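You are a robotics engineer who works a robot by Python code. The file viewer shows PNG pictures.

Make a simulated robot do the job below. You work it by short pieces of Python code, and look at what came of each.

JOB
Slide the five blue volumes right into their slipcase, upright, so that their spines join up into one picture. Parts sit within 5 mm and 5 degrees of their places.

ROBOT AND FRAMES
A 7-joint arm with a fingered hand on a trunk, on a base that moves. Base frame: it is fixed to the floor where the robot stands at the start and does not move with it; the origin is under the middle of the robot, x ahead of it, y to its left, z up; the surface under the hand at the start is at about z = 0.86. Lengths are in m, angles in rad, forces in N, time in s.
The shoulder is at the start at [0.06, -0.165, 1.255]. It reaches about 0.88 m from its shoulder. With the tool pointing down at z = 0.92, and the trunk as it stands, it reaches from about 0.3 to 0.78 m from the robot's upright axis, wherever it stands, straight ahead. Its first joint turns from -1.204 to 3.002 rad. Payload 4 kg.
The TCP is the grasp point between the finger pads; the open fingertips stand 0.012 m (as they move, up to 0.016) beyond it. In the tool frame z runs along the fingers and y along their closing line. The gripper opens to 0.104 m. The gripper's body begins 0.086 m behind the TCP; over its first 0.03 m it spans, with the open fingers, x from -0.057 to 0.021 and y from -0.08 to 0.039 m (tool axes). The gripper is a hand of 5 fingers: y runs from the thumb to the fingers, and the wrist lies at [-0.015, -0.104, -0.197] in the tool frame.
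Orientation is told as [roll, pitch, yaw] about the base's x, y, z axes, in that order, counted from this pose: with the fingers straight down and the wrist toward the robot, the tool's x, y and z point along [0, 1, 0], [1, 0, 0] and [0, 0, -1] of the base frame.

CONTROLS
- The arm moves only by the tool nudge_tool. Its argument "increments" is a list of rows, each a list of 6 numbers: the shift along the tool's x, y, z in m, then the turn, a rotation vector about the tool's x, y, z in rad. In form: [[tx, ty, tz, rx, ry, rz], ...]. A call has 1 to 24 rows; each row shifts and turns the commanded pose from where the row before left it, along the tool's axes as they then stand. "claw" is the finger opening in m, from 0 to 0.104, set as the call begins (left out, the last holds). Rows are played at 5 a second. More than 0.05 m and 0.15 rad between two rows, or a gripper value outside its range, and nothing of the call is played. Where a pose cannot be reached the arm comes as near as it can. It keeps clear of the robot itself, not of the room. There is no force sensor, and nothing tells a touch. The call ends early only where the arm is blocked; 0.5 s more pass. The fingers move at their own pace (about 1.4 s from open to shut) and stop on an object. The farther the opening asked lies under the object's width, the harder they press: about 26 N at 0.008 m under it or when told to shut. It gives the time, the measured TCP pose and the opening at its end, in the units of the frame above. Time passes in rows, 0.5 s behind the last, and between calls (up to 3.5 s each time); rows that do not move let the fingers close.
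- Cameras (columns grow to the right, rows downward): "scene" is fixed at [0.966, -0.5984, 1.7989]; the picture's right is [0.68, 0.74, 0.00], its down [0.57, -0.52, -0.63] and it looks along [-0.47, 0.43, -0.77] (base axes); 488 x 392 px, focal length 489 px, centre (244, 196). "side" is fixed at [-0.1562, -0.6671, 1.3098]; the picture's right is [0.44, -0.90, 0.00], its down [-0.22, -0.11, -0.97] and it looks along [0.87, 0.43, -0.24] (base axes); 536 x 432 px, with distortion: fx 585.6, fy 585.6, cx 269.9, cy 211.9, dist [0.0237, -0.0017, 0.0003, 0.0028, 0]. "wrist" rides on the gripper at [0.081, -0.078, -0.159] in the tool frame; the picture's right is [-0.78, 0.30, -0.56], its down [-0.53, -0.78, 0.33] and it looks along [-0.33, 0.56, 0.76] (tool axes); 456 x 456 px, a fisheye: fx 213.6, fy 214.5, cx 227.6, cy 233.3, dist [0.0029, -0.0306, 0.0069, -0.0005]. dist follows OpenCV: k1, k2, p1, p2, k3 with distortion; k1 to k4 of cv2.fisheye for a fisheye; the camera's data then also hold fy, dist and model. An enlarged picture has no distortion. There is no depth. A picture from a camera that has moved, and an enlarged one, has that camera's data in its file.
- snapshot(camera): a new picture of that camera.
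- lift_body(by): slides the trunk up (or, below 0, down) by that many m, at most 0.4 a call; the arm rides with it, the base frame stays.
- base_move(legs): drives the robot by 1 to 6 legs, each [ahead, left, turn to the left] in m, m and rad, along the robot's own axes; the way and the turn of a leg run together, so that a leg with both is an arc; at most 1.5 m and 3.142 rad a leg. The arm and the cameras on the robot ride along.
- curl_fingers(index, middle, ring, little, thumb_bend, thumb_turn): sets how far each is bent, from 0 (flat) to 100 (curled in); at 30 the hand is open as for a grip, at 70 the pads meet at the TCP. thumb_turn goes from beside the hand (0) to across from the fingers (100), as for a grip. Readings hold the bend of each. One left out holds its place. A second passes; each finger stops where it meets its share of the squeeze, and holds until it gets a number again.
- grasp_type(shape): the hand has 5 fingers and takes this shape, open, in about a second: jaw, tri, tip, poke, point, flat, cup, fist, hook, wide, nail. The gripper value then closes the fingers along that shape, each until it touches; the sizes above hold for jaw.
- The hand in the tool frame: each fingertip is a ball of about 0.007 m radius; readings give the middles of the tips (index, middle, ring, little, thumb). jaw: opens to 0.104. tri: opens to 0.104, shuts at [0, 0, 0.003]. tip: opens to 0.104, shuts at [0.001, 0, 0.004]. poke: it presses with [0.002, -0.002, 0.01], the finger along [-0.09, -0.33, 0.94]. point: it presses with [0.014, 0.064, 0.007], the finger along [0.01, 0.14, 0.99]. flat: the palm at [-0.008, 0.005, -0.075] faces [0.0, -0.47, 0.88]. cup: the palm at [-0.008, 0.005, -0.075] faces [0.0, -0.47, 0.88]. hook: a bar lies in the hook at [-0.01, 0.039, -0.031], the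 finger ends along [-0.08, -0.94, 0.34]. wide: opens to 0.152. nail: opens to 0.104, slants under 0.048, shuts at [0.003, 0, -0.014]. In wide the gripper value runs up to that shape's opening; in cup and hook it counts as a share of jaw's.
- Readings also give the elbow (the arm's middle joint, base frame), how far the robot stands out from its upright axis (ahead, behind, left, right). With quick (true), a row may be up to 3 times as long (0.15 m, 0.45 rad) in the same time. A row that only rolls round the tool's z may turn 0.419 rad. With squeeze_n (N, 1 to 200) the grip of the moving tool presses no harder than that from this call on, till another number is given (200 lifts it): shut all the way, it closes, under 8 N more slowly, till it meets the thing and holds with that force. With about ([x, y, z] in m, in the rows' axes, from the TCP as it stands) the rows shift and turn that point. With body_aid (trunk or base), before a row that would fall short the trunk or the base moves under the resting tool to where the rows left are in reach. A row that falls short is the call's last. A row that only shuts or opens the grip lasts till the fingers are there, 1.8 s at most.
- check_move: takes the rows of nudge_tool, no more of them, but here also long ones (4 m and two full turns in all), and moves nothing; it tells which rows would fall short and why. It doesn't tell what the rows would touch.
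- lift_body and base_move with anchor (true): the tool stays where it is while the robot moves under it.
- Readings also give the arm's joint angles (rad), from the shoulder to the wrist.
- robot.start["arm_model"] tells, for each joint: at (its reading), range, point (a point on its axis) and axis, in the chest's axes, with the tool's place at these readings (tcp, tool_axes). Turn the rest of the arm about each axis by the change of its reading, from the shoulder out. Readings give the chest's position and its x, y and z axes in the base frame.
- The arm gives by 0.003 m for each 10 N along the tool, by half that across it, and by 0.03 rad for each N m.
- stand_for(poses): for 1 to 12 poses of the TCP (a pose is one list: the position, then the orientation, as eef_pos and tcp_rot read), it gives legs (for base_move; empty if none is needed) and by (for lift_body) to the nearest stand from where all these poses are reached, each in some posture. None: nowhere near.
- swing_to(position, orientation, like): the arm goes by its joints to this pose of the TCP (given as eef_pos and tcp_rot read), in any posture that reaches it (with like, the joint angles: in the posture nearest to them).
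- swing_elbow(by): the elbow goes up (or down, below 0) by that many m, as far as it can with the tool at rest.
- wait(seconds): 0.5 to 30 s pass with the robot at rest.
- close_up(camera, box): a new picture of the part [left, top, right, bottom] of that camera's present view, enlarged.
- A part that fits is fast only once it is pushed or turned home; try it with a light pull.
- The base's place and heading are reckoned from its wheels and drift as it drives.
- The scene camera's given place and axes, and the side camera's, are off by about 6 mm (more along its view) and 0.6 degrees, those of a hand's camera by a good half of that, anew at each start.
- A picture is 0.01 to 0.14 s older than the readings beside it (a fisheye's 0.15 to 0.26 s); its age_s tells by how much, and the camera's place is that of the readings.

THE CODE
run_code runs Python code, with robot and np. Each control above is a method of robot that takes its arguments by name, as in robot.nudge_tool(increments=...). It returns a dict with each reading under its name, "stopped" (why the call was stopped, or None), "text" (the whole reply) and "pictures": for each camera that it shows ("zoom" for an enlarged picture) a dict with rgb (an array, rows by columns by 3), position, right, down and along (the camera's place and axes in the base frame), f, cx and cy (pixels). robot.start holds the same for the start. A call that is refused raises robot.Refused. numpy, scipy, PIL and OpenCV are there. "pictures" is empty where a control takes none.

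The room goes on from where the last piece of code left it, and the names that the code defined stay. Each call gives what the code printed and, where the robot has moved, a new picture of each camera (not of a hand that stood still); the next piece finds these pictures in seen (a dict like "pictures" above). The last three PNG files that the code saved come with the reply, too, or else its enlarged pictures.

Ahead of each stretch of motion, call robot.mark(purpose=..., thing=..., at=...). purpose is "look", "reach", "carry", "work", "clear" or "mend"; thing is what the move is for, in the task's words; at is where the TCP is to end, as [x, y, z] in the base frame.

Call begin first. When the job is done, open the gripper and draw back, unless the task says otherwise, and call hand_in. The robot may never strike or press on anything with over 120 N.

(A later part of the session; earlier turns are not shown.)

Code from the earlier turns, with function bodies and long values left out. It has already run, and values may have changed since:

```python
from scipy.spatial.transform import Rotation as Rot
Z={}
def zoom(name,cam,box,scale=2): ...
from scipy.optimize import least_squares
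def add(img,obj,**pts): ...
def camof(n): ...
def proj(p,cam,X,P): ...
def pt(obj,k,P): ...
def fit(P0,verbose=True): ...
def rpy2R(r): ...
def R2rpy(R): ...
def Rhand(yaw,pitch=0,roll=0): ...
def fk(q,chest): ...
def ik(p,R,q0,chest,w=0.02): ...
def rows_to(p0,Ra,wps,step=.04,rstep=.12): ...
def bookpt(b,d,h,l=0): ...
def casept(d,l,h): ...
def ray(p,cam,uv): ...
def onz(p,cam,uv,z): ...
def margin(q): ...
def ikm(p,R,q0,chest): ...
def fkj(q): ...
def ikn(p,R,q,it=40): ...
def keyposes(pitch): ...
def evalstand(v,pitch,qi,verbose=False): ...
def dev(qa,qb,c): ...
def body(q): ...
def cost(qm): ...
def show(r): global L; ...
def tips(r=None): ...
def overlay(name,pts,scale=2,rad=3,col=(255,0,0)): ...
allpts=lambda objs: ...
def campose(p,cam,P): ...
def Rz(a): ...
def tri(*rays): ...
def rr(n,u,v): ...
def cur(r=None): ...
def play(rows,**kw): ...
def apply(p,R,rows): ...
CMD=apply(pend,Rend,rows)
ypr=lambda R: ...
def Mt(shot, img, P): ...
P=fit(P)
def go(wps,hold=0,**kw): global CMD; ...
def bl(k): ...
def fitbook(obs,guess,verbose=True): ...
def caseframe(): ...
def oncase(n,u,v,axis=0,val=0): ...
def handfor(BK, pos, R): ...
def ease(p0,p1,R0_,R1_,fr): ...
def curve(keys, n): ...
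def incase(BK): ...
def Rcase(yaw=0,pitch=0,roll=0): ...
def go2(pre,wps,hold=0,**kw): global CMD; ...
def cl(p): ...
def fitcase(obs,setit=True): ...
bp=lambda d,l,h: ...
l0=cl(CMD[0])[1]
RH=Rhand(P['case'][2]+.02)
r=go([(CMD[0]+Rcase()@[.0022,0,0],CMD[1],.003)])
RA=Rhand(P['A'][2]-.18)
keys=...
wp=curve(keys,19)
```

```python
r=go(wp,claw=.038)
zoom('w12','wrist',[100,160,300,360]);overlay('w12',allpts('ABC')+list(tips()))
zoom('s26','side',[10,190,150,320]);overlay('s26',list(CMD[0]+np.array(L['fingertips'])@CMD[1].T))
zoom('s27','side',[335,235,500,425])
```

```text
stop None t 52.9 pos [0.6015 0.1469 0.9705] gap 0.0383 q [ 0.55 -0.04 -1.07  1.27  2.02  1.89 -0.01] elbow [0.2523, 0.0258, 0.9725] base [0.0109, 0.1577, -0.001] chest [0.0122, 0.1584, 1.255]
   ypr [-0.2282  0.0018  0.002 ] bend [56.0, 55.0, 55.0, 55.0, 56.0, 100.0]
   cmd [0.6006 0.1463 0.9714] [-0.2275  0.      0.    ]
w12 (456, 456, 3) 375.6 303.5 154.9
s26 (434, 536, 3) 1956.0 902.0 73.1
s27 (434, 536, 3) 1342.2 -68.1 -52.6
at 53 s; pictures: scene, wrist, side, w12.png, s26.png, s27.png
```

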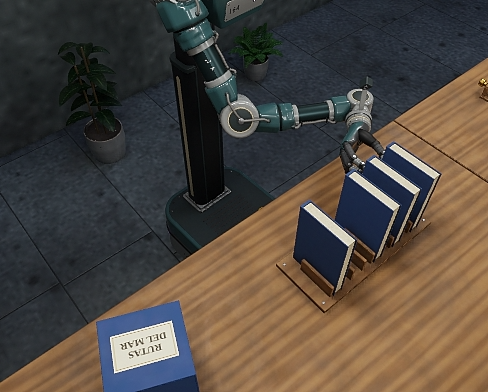

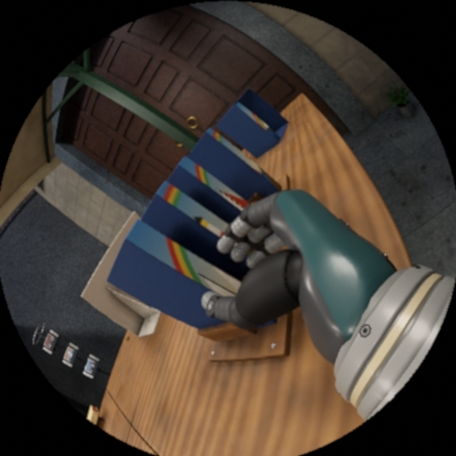

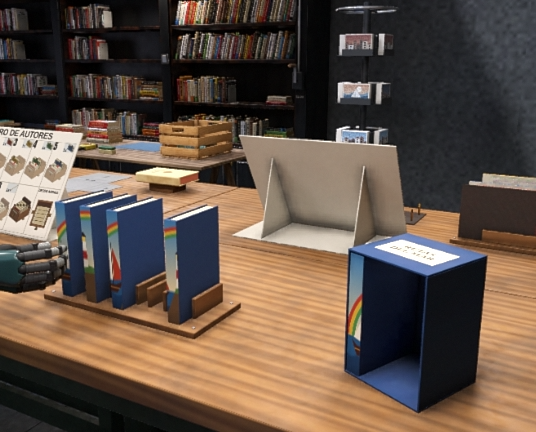

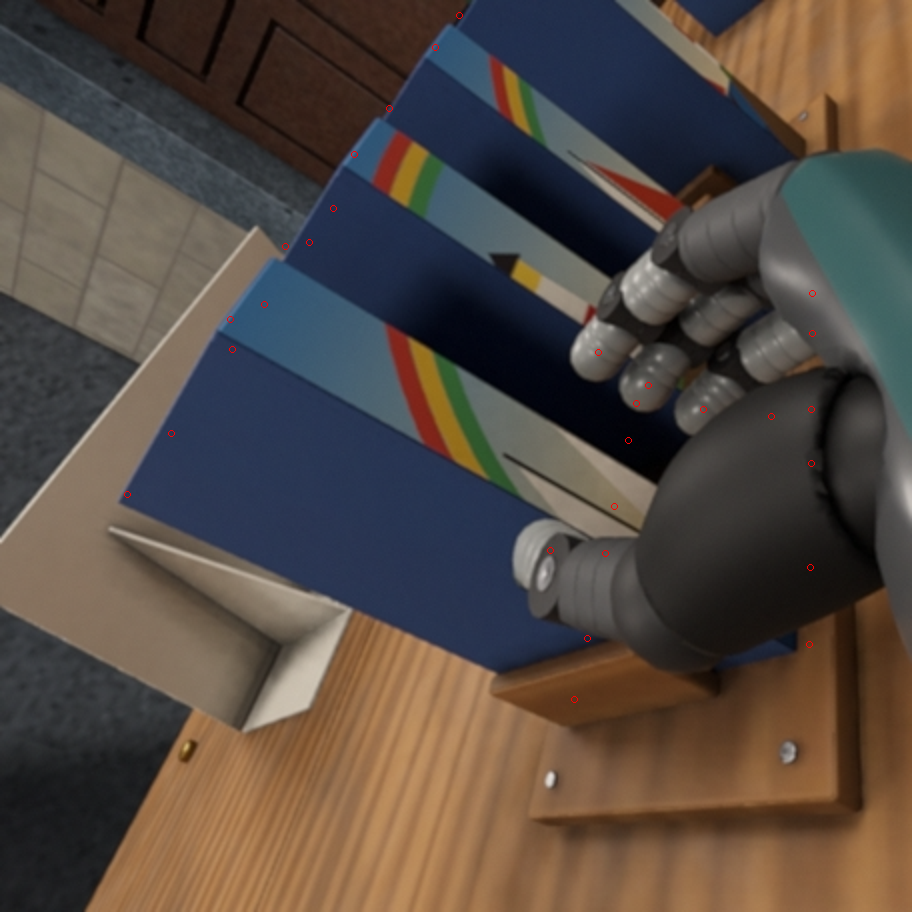

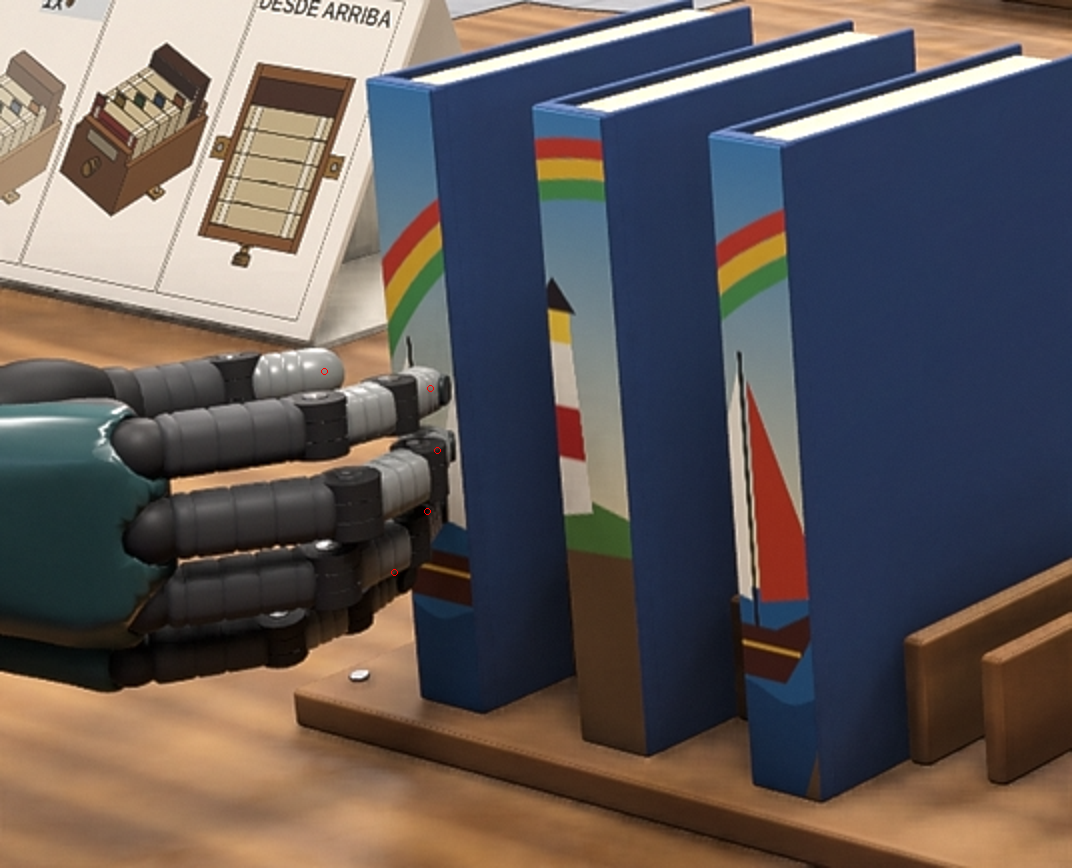

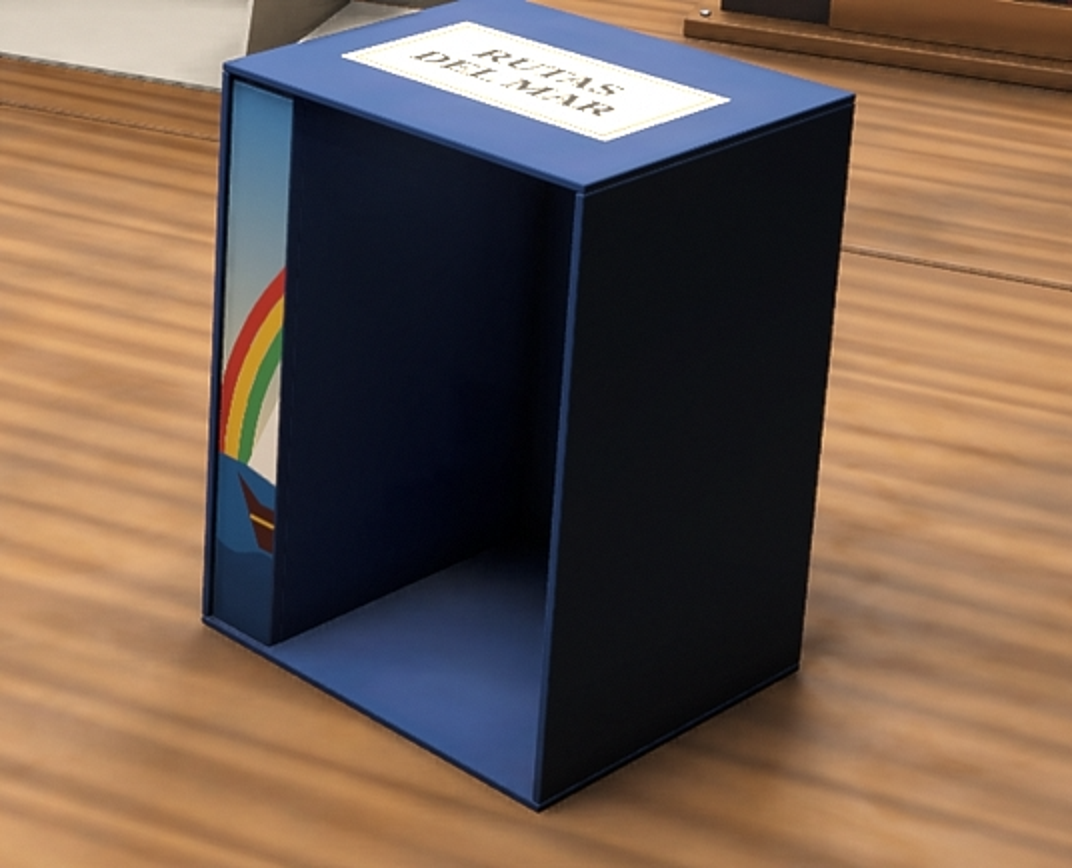

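```python
def truepose(n,obs):
    p=Z[n];p['shot']='tmp'
    def res(v):
        Q=dict(P);Q['tmp']=v
        return np.r_[np.concatenate([proj(p,'wrist',pt(o,k,Q),Q)*2-uv for o,d in obs.items() for k,uv in d.items()])/1.5,v/[.003,.003,.003,.01,.01,.01]]
    s=least_squares(res,np.zeros(6),x_scale=.01);Q=dict(P);Q['tmp']=s.x
    M=Mt('tmp',n,Q);pm,Rm=cur();t=M(pm);Rt=np.array([M(pm+Rm[:,i])-t for i in range(3)]).T
    print('true',t.round(4),ypr(Rt).round(4),'true-cmd mm',((t-CMD[0])*1000).round(1),'rms',(1.5*np.sqrt((s.fun[:-6]**2).mean())).round(2));return t,Rt
truepose('w12',{'A':dict(FRT=(271,260),FLT=(218,328),BLT=(120,501),FLB=(797,650)),'B':dict(FRT=(378,119),FLT=(344,165)),'C':dict(FRT=(450,27),FLT=(431,54)),'screw':dict(BL=(550,779),FL=(788,751),FR=(804,116))})
zoom('c21','scene',[75,265,205,392])
print(oncase('s27',270,645,2,.0025).round(4),oncase('s27',480,551,2,.0025).round(4))
```

```text
true [0.5969 0.1459 0.9694] [-0.2277 -0.0003  0.0002] true-cmd mm [-3.7 -0.4 -2. ] rms 1.69
c21 (392, 488, 3) 1508.9 565.0 -213.0
[0.0037 0.0413 0.0025] [0.1065 0.0416 0.0025]
at 53 s; pictures: c21.png
```

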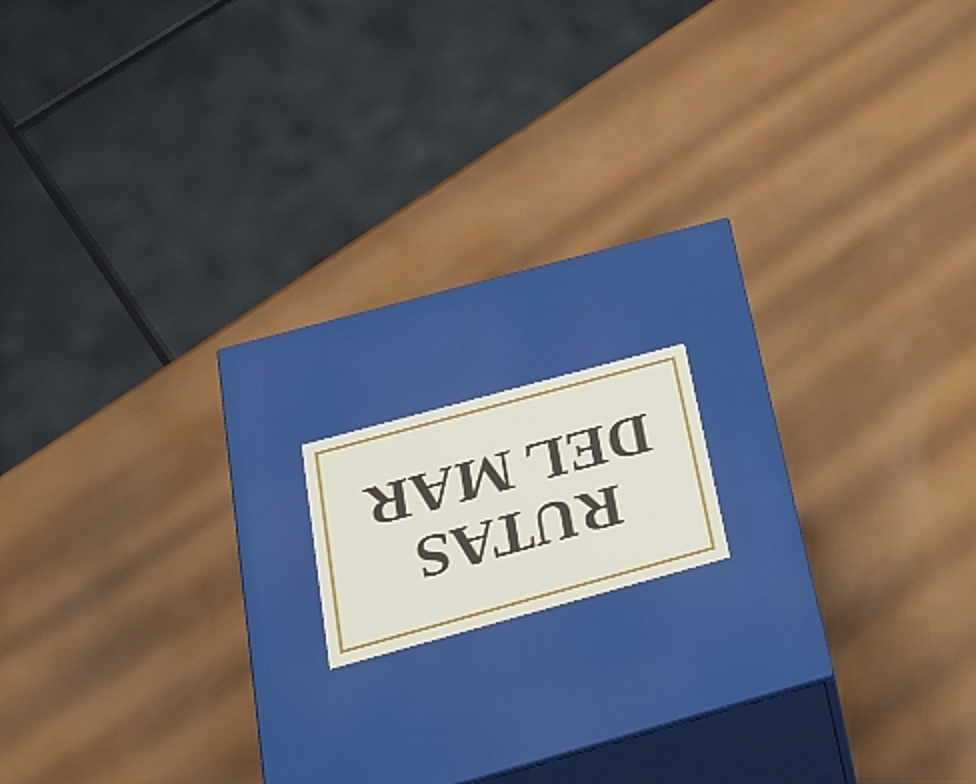

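```python
r=go([(bookpt('A',.03,.099,.003),RA,.016),(bookpt('A',.047,.099,.003),RA,.009)])
if not r['stopped']:
    r=go([],hold=3,claw=0.0);print(r['fingertips'])
zoom('c22','scene',[325,105,455,255]);overlay('c22',allpts('ABC'))
zoom('w13','wrist',[100,160,300,360])
```

```text
stop None t 54.5 pos [0.6658 0.1445 0.9725] gap 0.0383 q [ 0.76 -0.07 -1.18  1.01  2.27  1.84  0.13] elbow [0.3062, 0.0366, 1.0136] base [0.0109, 0.1577, -0.001] chest [0.0136, 0.1595, 1.2542]
   ypr [-0.2262  0.0018  0.002 ] bend [56.0, 55.0, 55.0, 55.0, 56.0, 100.0]
   cmd [0.6655 0.1432 0.9724] [-0.2275  0.      0.    ]
stop None t 56.0 pos [0.6657 0.1429 0.9706] gap 0.0212 q [ 0.75 -0.07 -1.18  1.01  2.27  1.84  0.13] elbow [0.306, 0.037, 1.0125] base [0.0109, 0.1577, -0.001] chest [0.0127, 0.1583, 1.255]
   ypr [-0.2272  0.0048 -0.005 ] bend [61.0, 61.0, 60.0, 59.0, 63.0, 100.0]
   cmd [0.6655 0.1432 0.9724] [-0.2275  0.      0.    ]
[[0.0056, 0.0193, 0.0041], [-0.0106, 0.0196, 0.0039], [-0.0266, 0.0202, -0.0005], [-0.0421, 0.0237, -0.0125], [0.0006, -0.0158, 0.0038]]
c22 (392, 488, 3) 1277.5 -137.5 237.8
w13 (456, 456, 3) 375.6 303.5 154.9
at 56 s; pictures: scene, wrist, side, c22.png, w13.png
```

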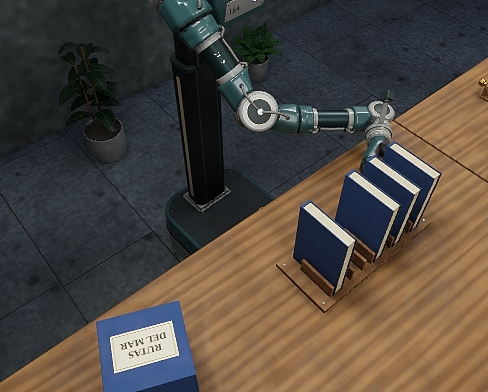

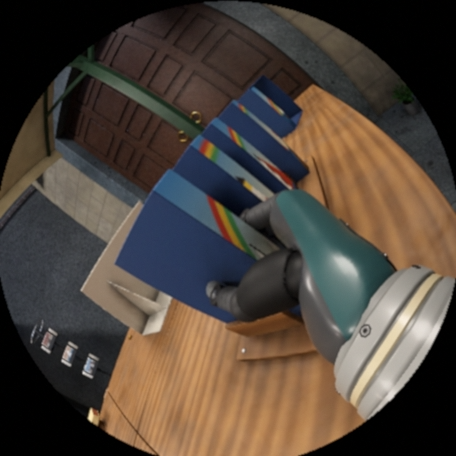

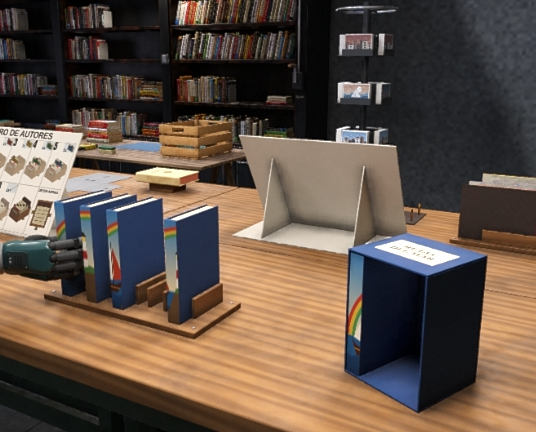

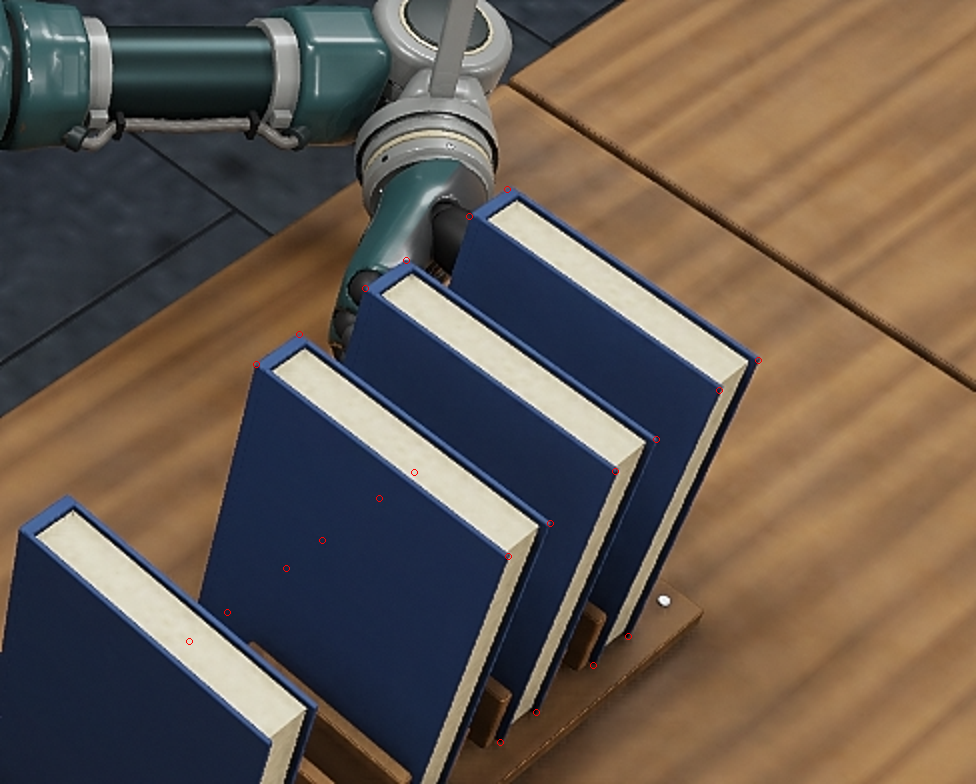

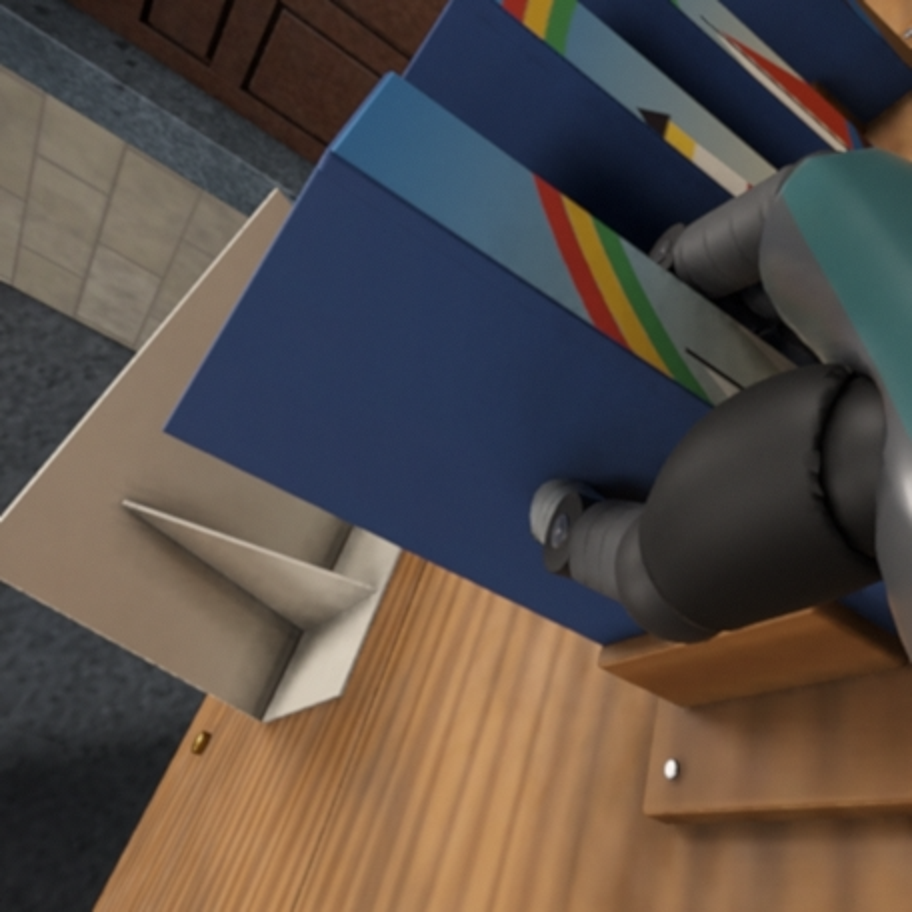

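```python
ya=P['A'][2];yc=P['case'][2]
robot.mark(purpose='carry',thing='second volume (white sails)',at=casept(-.014,.027,.101).tolist())
pre=(casept(-.1236-.018+.046,.025,.107),Rhand(yc,-.03,-.04))
pull=[(bookpt('A',.040,.101,.003),Rhand(ya-.17,-.005,-.015),.05),(bookpt('A',.024,.104,.003),Rhand(ya-.13,-.015,-.03),.05),(bookpt('A',.002,.107,.0025),Rhand(ya-.06,-.025,-.035),.05),(bookpt('A',-.024,.109,.002),Rhand(ya,-.03,-.04),.05),(bookpt('A',-.052,.11,.002),Rhand(ya,-.03,-.04),.05),(bookpt('A',-.08,.111,.002),Rhand(ya,-.03,-.04),.05),(bookpt('A',-.103,.112,0),Rhand(ya,-.03,-.04),.05)]
def trav(start,keys,n):
    from scipy.interpolate import PchipInterpolator as PI
    keys=[start[:2]]+keys
    ps=np.array([k[0] for k in keys]);rv=np.array([Rot.from_matrix(keys[0][1].T@k[1]).as_rotvec() for k in keys])
    s=np.r_[0,np.cumsum(np.linalg.norm(np.diff(ps,axis=0),axis=1))];s/=s[-1];f=PI(s,np.c_[ps,rv])
    v=np.minimum(1,np.minimum((np.arange(n)+2)/3.5,(n-np.arange(n)-.4)/3));u=np.cumsum(v)/v.sum()
    return [(x[:3],keys[0][1]@Rot.from_rotvec(x[3:]).as_matrix(),.0499) for x in f(u)]
wp=pull+trav(pull[-1],[(np.array([.498,.11,.986]),Rhand(ya-.02,-.03,-.04)),(np.array([.487,-.12,.984]),Rhand(-.2,-.03,-.04)),(np.array([.486,-.34,.975]),Rhand(-.40,-.03,-.04)),pre],17)
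rows=rows_to(*CMD,wp);print(len(rows));ck=robot.check_move(increments=rows)['text'];print(ck)
if ck.startswith('every'):
    r=go(wp);print(r['fingertips'])
    zoom('s28','side',[270,235,450,432]);zoom('c23','scene',[75,225,195,345])
```

```text
24
every row is in reach
fingertips at the last pose, as now bent (base frame): [[0.494, -0.436, 0.975], [0.494, -0.437, 0.958], [0.49, -0.437, 0.942], [0.478, -0.436, 0.927], [0.508, -0.404, 0.969]]
stop None t 61.3 pos [ 0.4973 -0.4172  0.9676] gap 0.0195 q [-0.12  0.95 -0.26  1.62  2.35  1.33  0.31] elbow [0.0675, -0.2782, 1.0532] base [0.0109, 0.1577, -0.001] chest [0.0129, 0.1536, 1.2552]
   ypr [-0.4542 -0.0252 -0.039 ] bend [62.0, 62.0, 62.0, 64.0, 63.0, 100.0]
   cmd [ 0.4991 -0.4172  0.9683] [-0.457 -0.03  -0.04 ]
[[0.007, 0.0181, 0.003], [-0.0106, 0.0177, 0.0025], [-0.028, 0.0182, -0.0003], [-0.042, 0.018, -0.0133], [0.0016, -0.0172, 0.0031]]
s28 (434, 536, 3) 1294.3 70.0 -50.9
c23 (392, 488, 3) 1596.9 600.1 -94.7
at 61 s; pictures: scene, wrist, side, s28.png, c23.png
```

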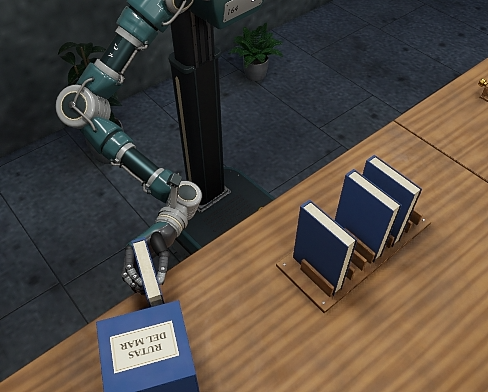

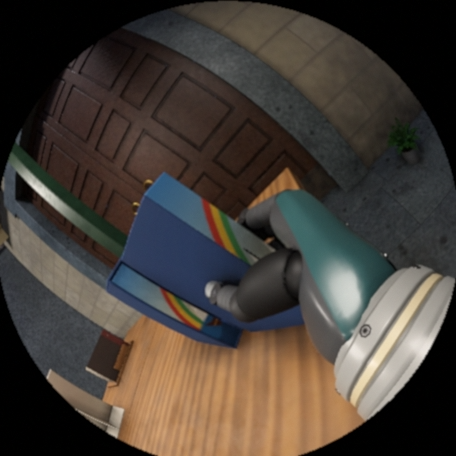

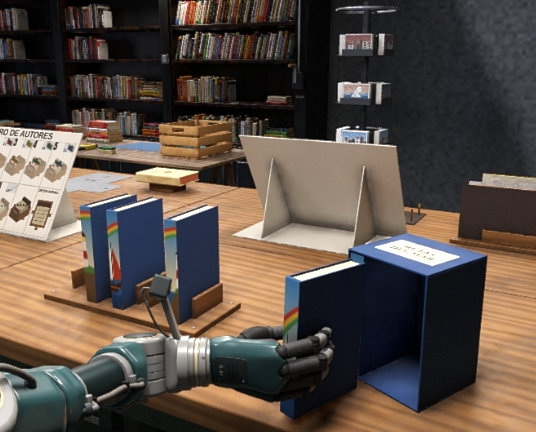

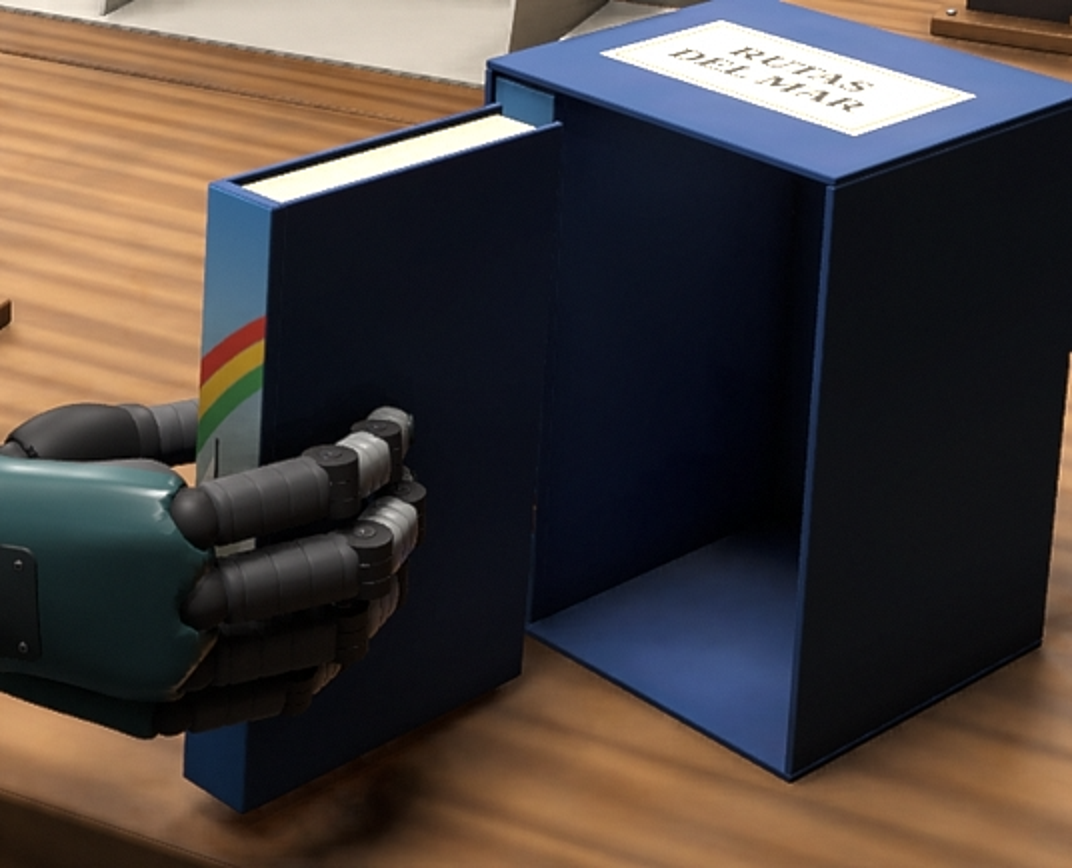

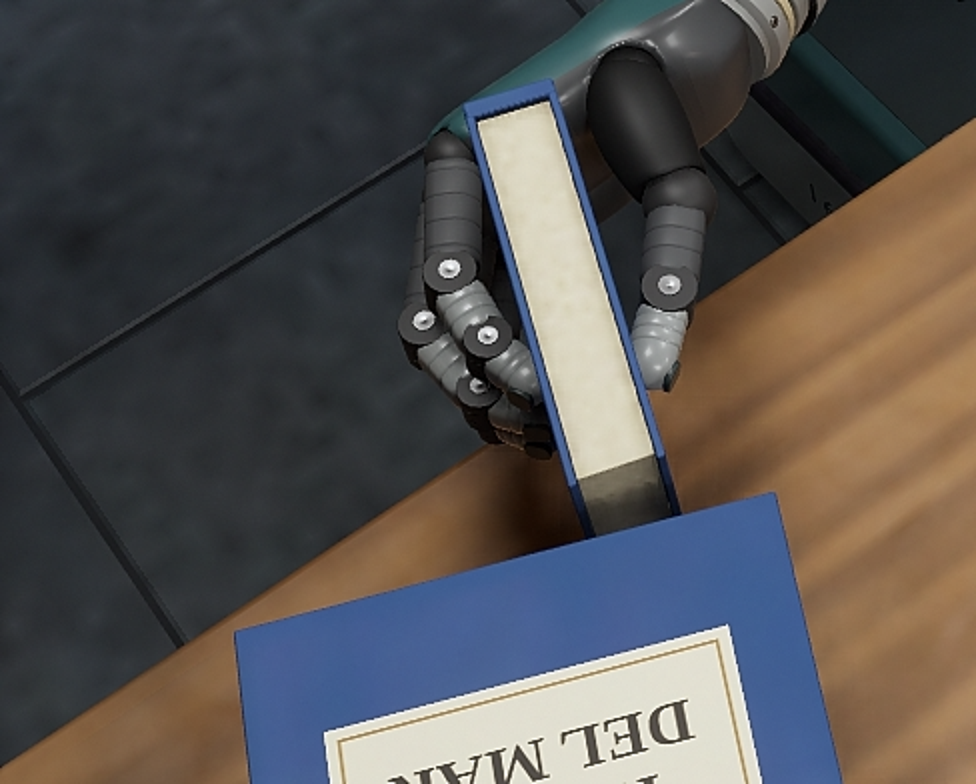

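```python
G=[.46,-.4,.866,-.45,0,0]
BK=fitbook({'s28':dict(FLT=(209,184),FRT=(274,207),BLT=(501,104),BRT=(562,123),BRB=(521,675),FRB=(243,814),FLB=(184,776)),'c23':dict(FRT=(463,103),FLT=(552,79),BRT=(569,486),BLT=(665,456))},G);incase(BK)
print(oncase('s28',554,95,0,.0025).round(4))
```

```text
book [ 0.4496 -0.3969  0.8699 -0.3825  0.0356  0.0053] rms 1.3 max 2.9
 tcp in book [0.0499 0.0001 0.1003] rel ypr [0.0772 0.0625 0.0475]
 ypr in case [0.0746 0.0356 0.0053]
  FLT [-143.3   33.2  191.9]
  FLB [-149.9   33.7    8.7]
  FRT [-141.5    8.6  191.8]
  FRB [-148.     9.1    8.5]
  BLT [-20.1  42.4 187.5]
  BLB [-26.7  42.9   4.3]
  BRT [-18.2  17.8 187.4]
  BRB [-24.8  18.3   4.1]
[0.0025 0.0406 0.1861]
at 61 s; pictures: none, as the robot has not moved
```

```python
tg=handfor(BK,casept(-.1236-.004,.0265,.0036),Rcase(0,-.003,0))
r=go(ease(CMD[0],tg[0],CMD[1],tg[1],[.25,.6,.87,1]))
zoom('s29','side',[270,235,450,432]);zoom('c24','scene',[75,225,195,345])
```

```text
stop None t 62.8 pos [ 0.5148 -0.4234  0.9654] gap 0.0194 q [ 0.01  0.86 -0.3   1.5   2.28  1.35  0.3 ] elbow [0.0934, -0.2593, 1.0311] base [0.0109, 0.1577, -0.001] chest [0.0133, 0.1538, 1.2552]
   ypr [-0.5324 -0.0671 -0.0411] bend [62.0, 62.0, 62.0, 64.0, 63.0, 100.0]
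   cmd [ 0.5156 -0.4235  0.9653] [-0.5314 -0.0689 -0.0424]
s29 (434, 536, 3) 1294.3 70.0 -50.9
c24 (392, 488, 3) 1596.9 600.1 -94.7
at 63 s; pictures: scene, wrist, side, s29.png, c24.png
```

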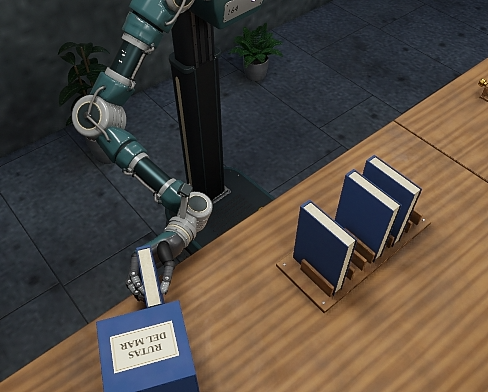

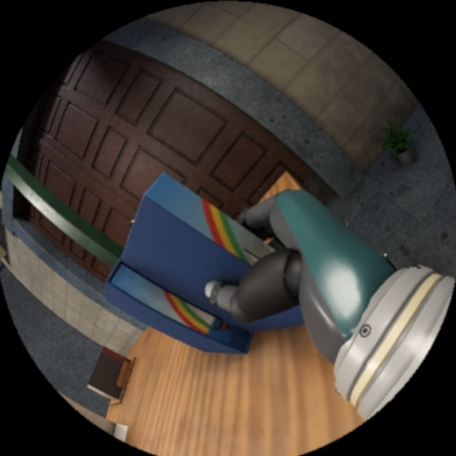

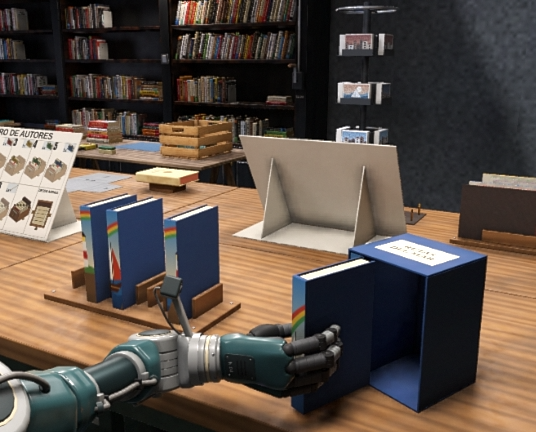

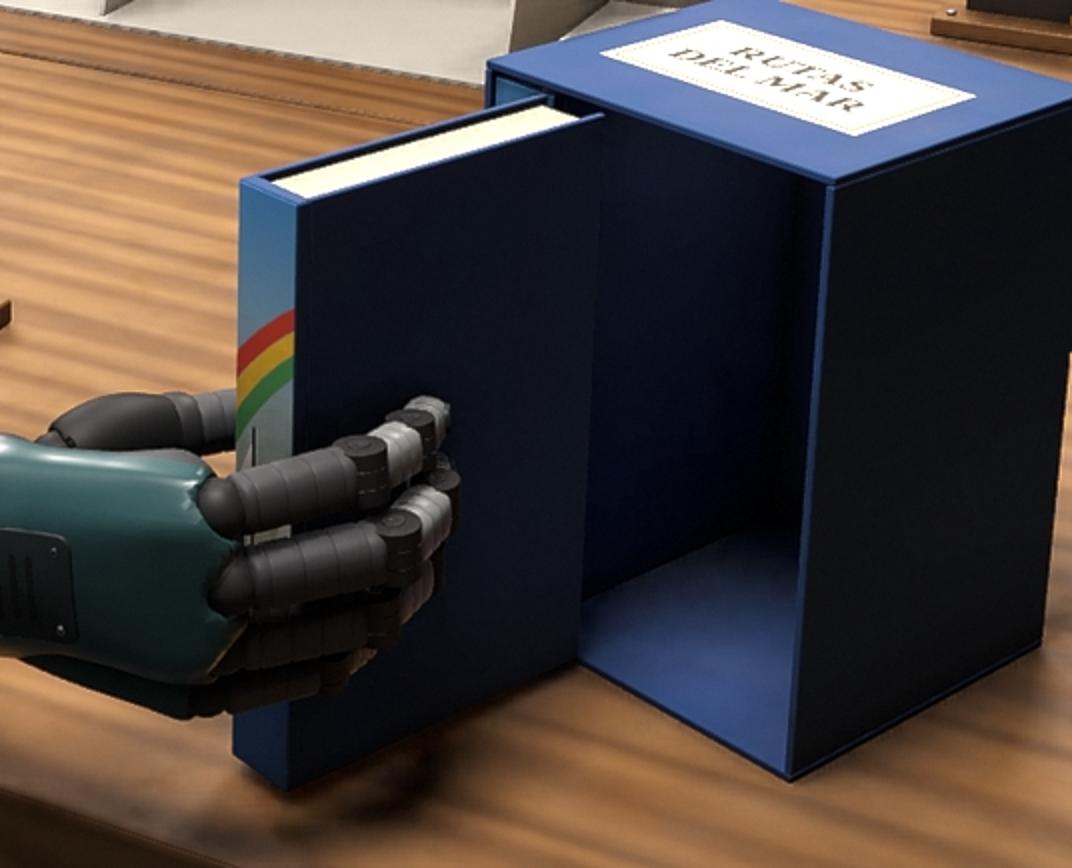

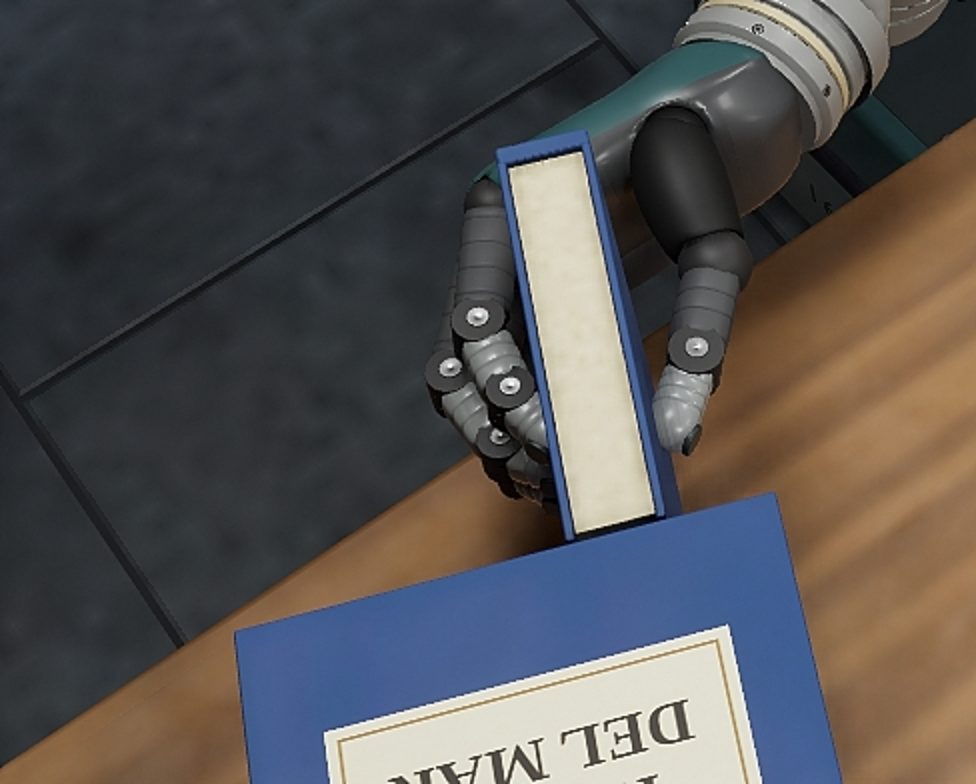

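```python
BK=fitbook({'s29':dict(FLT=(239,180),FRT=(299,205),BLT=(547,95),BRT=(605,115),BRB=(579,659),FRB=(287,791),FLB=(232,752)),'c24':dict(FRT=(496,150),FLT=(587,130),BRT=(567,542),BLT=(665,516))},G);incase(BK)
e=handfor(BK,casept(-.1236+.0625,.0275,.0023),Rcase(0,0,0));print('wrist',e[0]+e[1]@[-.015,-.104,-.197])
```

```text
book [ 0.4728 -0.4015  0.8653 -0.4612 -0.0024  0.0002] rms 1.38 max 2.6
 tcp in book [ 0.0484 -0.0007  0.1   ] rel ypr [0.0731 0.0633 0.0475]
 ypr in case [-0.0042 -0.0024  0.0002]
  FLT [-126.5   39.8  187.3]
  FLB [-126.1   39.9    3.9]
  FRT [-126.6   15.2  187.3]
  FRB [-126.2   15.2    3.9]
  BLT [ -2.9  39.3 187.6]
  BLB [-2.4 39.3  4.2]
  BRT [ -3.   14.7 187.6]
  BRB [-2.5 14.7  4.2]
wrist [ 0.45743931 -0.26467661  0.93111725]
at 63 s; pictures: none, as the robot has not moved
```

```python
robot.mark(purpose='carry',thing='second volume into the slipcase',at=casept(-.012,.027,.102).tolist())
a=handfor(BK,casept(-.1236+.007,.0268,.0038),Rcase(0,-.001,0))
b=handfor(BK,casept(-.1236+.05,.0272,.0034),Rcase(.002,0,0))
e=handfor(BK,casept(-.1236+.063,.0274,.0023),Rcase(.002,0,0))
r=go([(a[0],a[1],.005),(b[0],b[1],.011),(e[0],e[1],.007)])
zoom('s30','side',[300,235,480,432]);zoom('c25','scene',[75,245,205,375])
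```

```text
stop None t 64.7 pos [ 0.5745 -0.4521  0.9631] gap 0.0197 q [ 0.25  0.8  -0.37  1.22  2.25  1.21  0.31] elbow [0.1486, -0.2424, 1.0243] base [0.0109, 0.1577, -0.001] chest [0.012, 0.1541, 1.2545]
   ypr [-0.5324 -0.0671 -0.0411] bend [62.0, 62.0, 62.0, 64.0, 63.0, 100.0]
   cmd [ 0.5747 -0.4524  0.9636] [-0.5252 -0.0665 -0.0428]
s30 (434, 536, 3) 1294.8 4.1 -50.9
c25 (392, 488, 3) 1474.1 557.6 -147.8
at 65 s; pictures: scene, wrist, side, s30.png, c25.png
```

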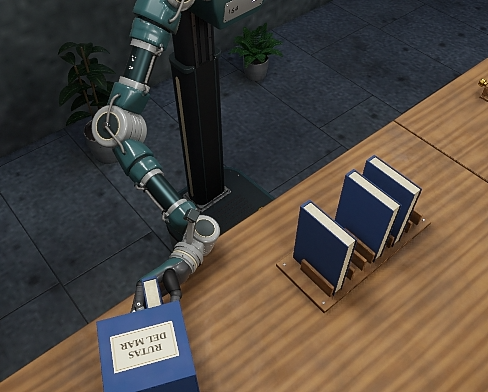

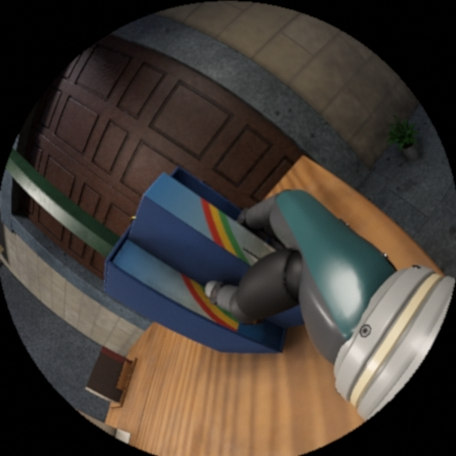

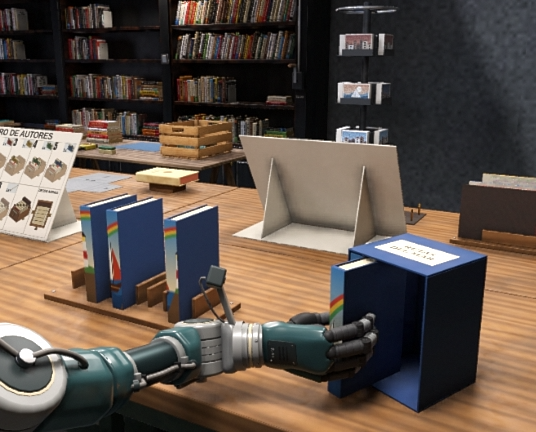

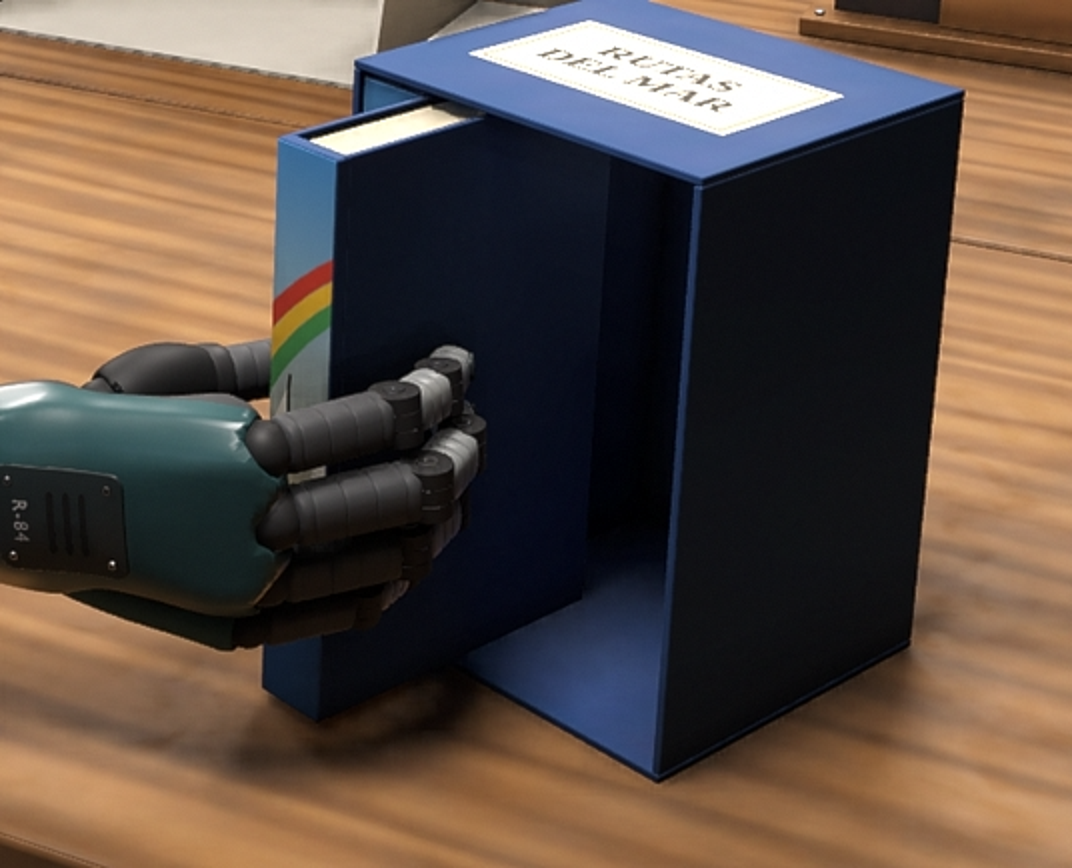

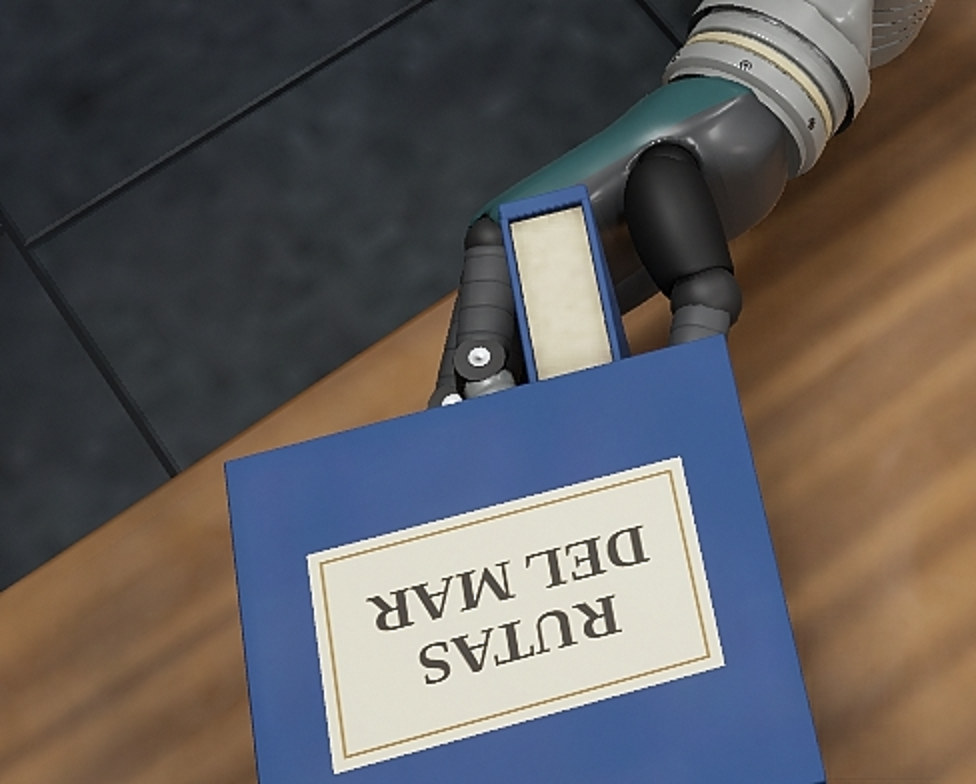

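```python
BK=fitbook({'s30':dict(FLT=(278,139),FRT=(339,160),BRB=(581,597),FRB=(316,722),FLB=(262,686)),'c25':dict(FRT=(499,205),FLT=(585,184))},[.52,-.43,.864,-.45,0,0]);incase(BK)
def pushhome(name,lc,d0,dend=-.0078,off=.003,claw=.042):
    RH=Rhand(P['case'][2]+.02);lp=lc+.028-off;l0=cl(CMD[0])[1]
    robot.mark(purpose='work',thing='push '+name+' home',at=casept(dend,lp,.08).tolist())
    wps=[(casept(d0+.025,l0,.098),CMD[1],.014),(casept(d0-.017,l0+.001,.088),RH,.022),(casept(d0-.022,(l0+lp)/2,.083),RH,.016),(casept(d0-.018,lp,.08),RH,.016),(casept(d0-.006,lp,.08),RH,.006),(casept(dend-.008,lp,.08),RH,.011),(casept(dend,lp,.08),RH,.004)]
    return go2(1,wps,claw=claw)
r=pushhome('second volume',cl(BK[0])[1],cl(BK[0])[0])
zoom('s31','side',[320,235,500,432]);zoom('c26','scene',[75,265,205,392]);zoom('w14','wrist',[110,130,310,330])
```

```text
book [ 0.5321 -0.4306  0.8638 -0.4576 -0.0042  0.0034] rms 0.99 max 2.7
 tcp in book [ 0.0483 -0.0004  0.0996] rel ypr [0.0703 0.0593 0.0507]
 ypr in case [-0.0005 -0.0042  0.0034]
  FLT [-60.8  39.3 185.9]
  FLB [-60.1  39.9   2.5]
  FRT [-60.9  14.6 185.8]
  FRB [-60.1  15.3   2.4]
  BLT [ 62.8  39.2 186.4]
  BLB [63.6 39.8  3. ]
  BRT [ 62.8  14.6 186.3]
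  BRB [63.5 15.2  2.9]
stop None t 69.1 pos [ 0.5896 -0.4314  0.9403] gap 0.0418 q [ 0.24  0.78 -0.37  1.24  2.29  1.12  0.28] elbow [0.1494, -0.2427, 1.0155] base [0.0109, 0.1577, -0.001] chest [0.0115, 0.1552, 1.2543]
   ypr [-0.4402 -0.0012 -0.    ] bend [54.0, 54.0, 54.0, 54.0, 54.0, 100.0]
   cmd [ 0.59   -0.4312  0.9413] [-0.437  0.     0.   ]
s31 (434, 536, 3) 1294.8 -39.6 -50.8
c26 (392, 488, 3) 1508.9 565.0 -213.0
w14 (456, 456, 3) 397.7 274.8 236.9
at 69 s; pictures: scene, wrist, side, s31.png, c26.png, w14.png
```

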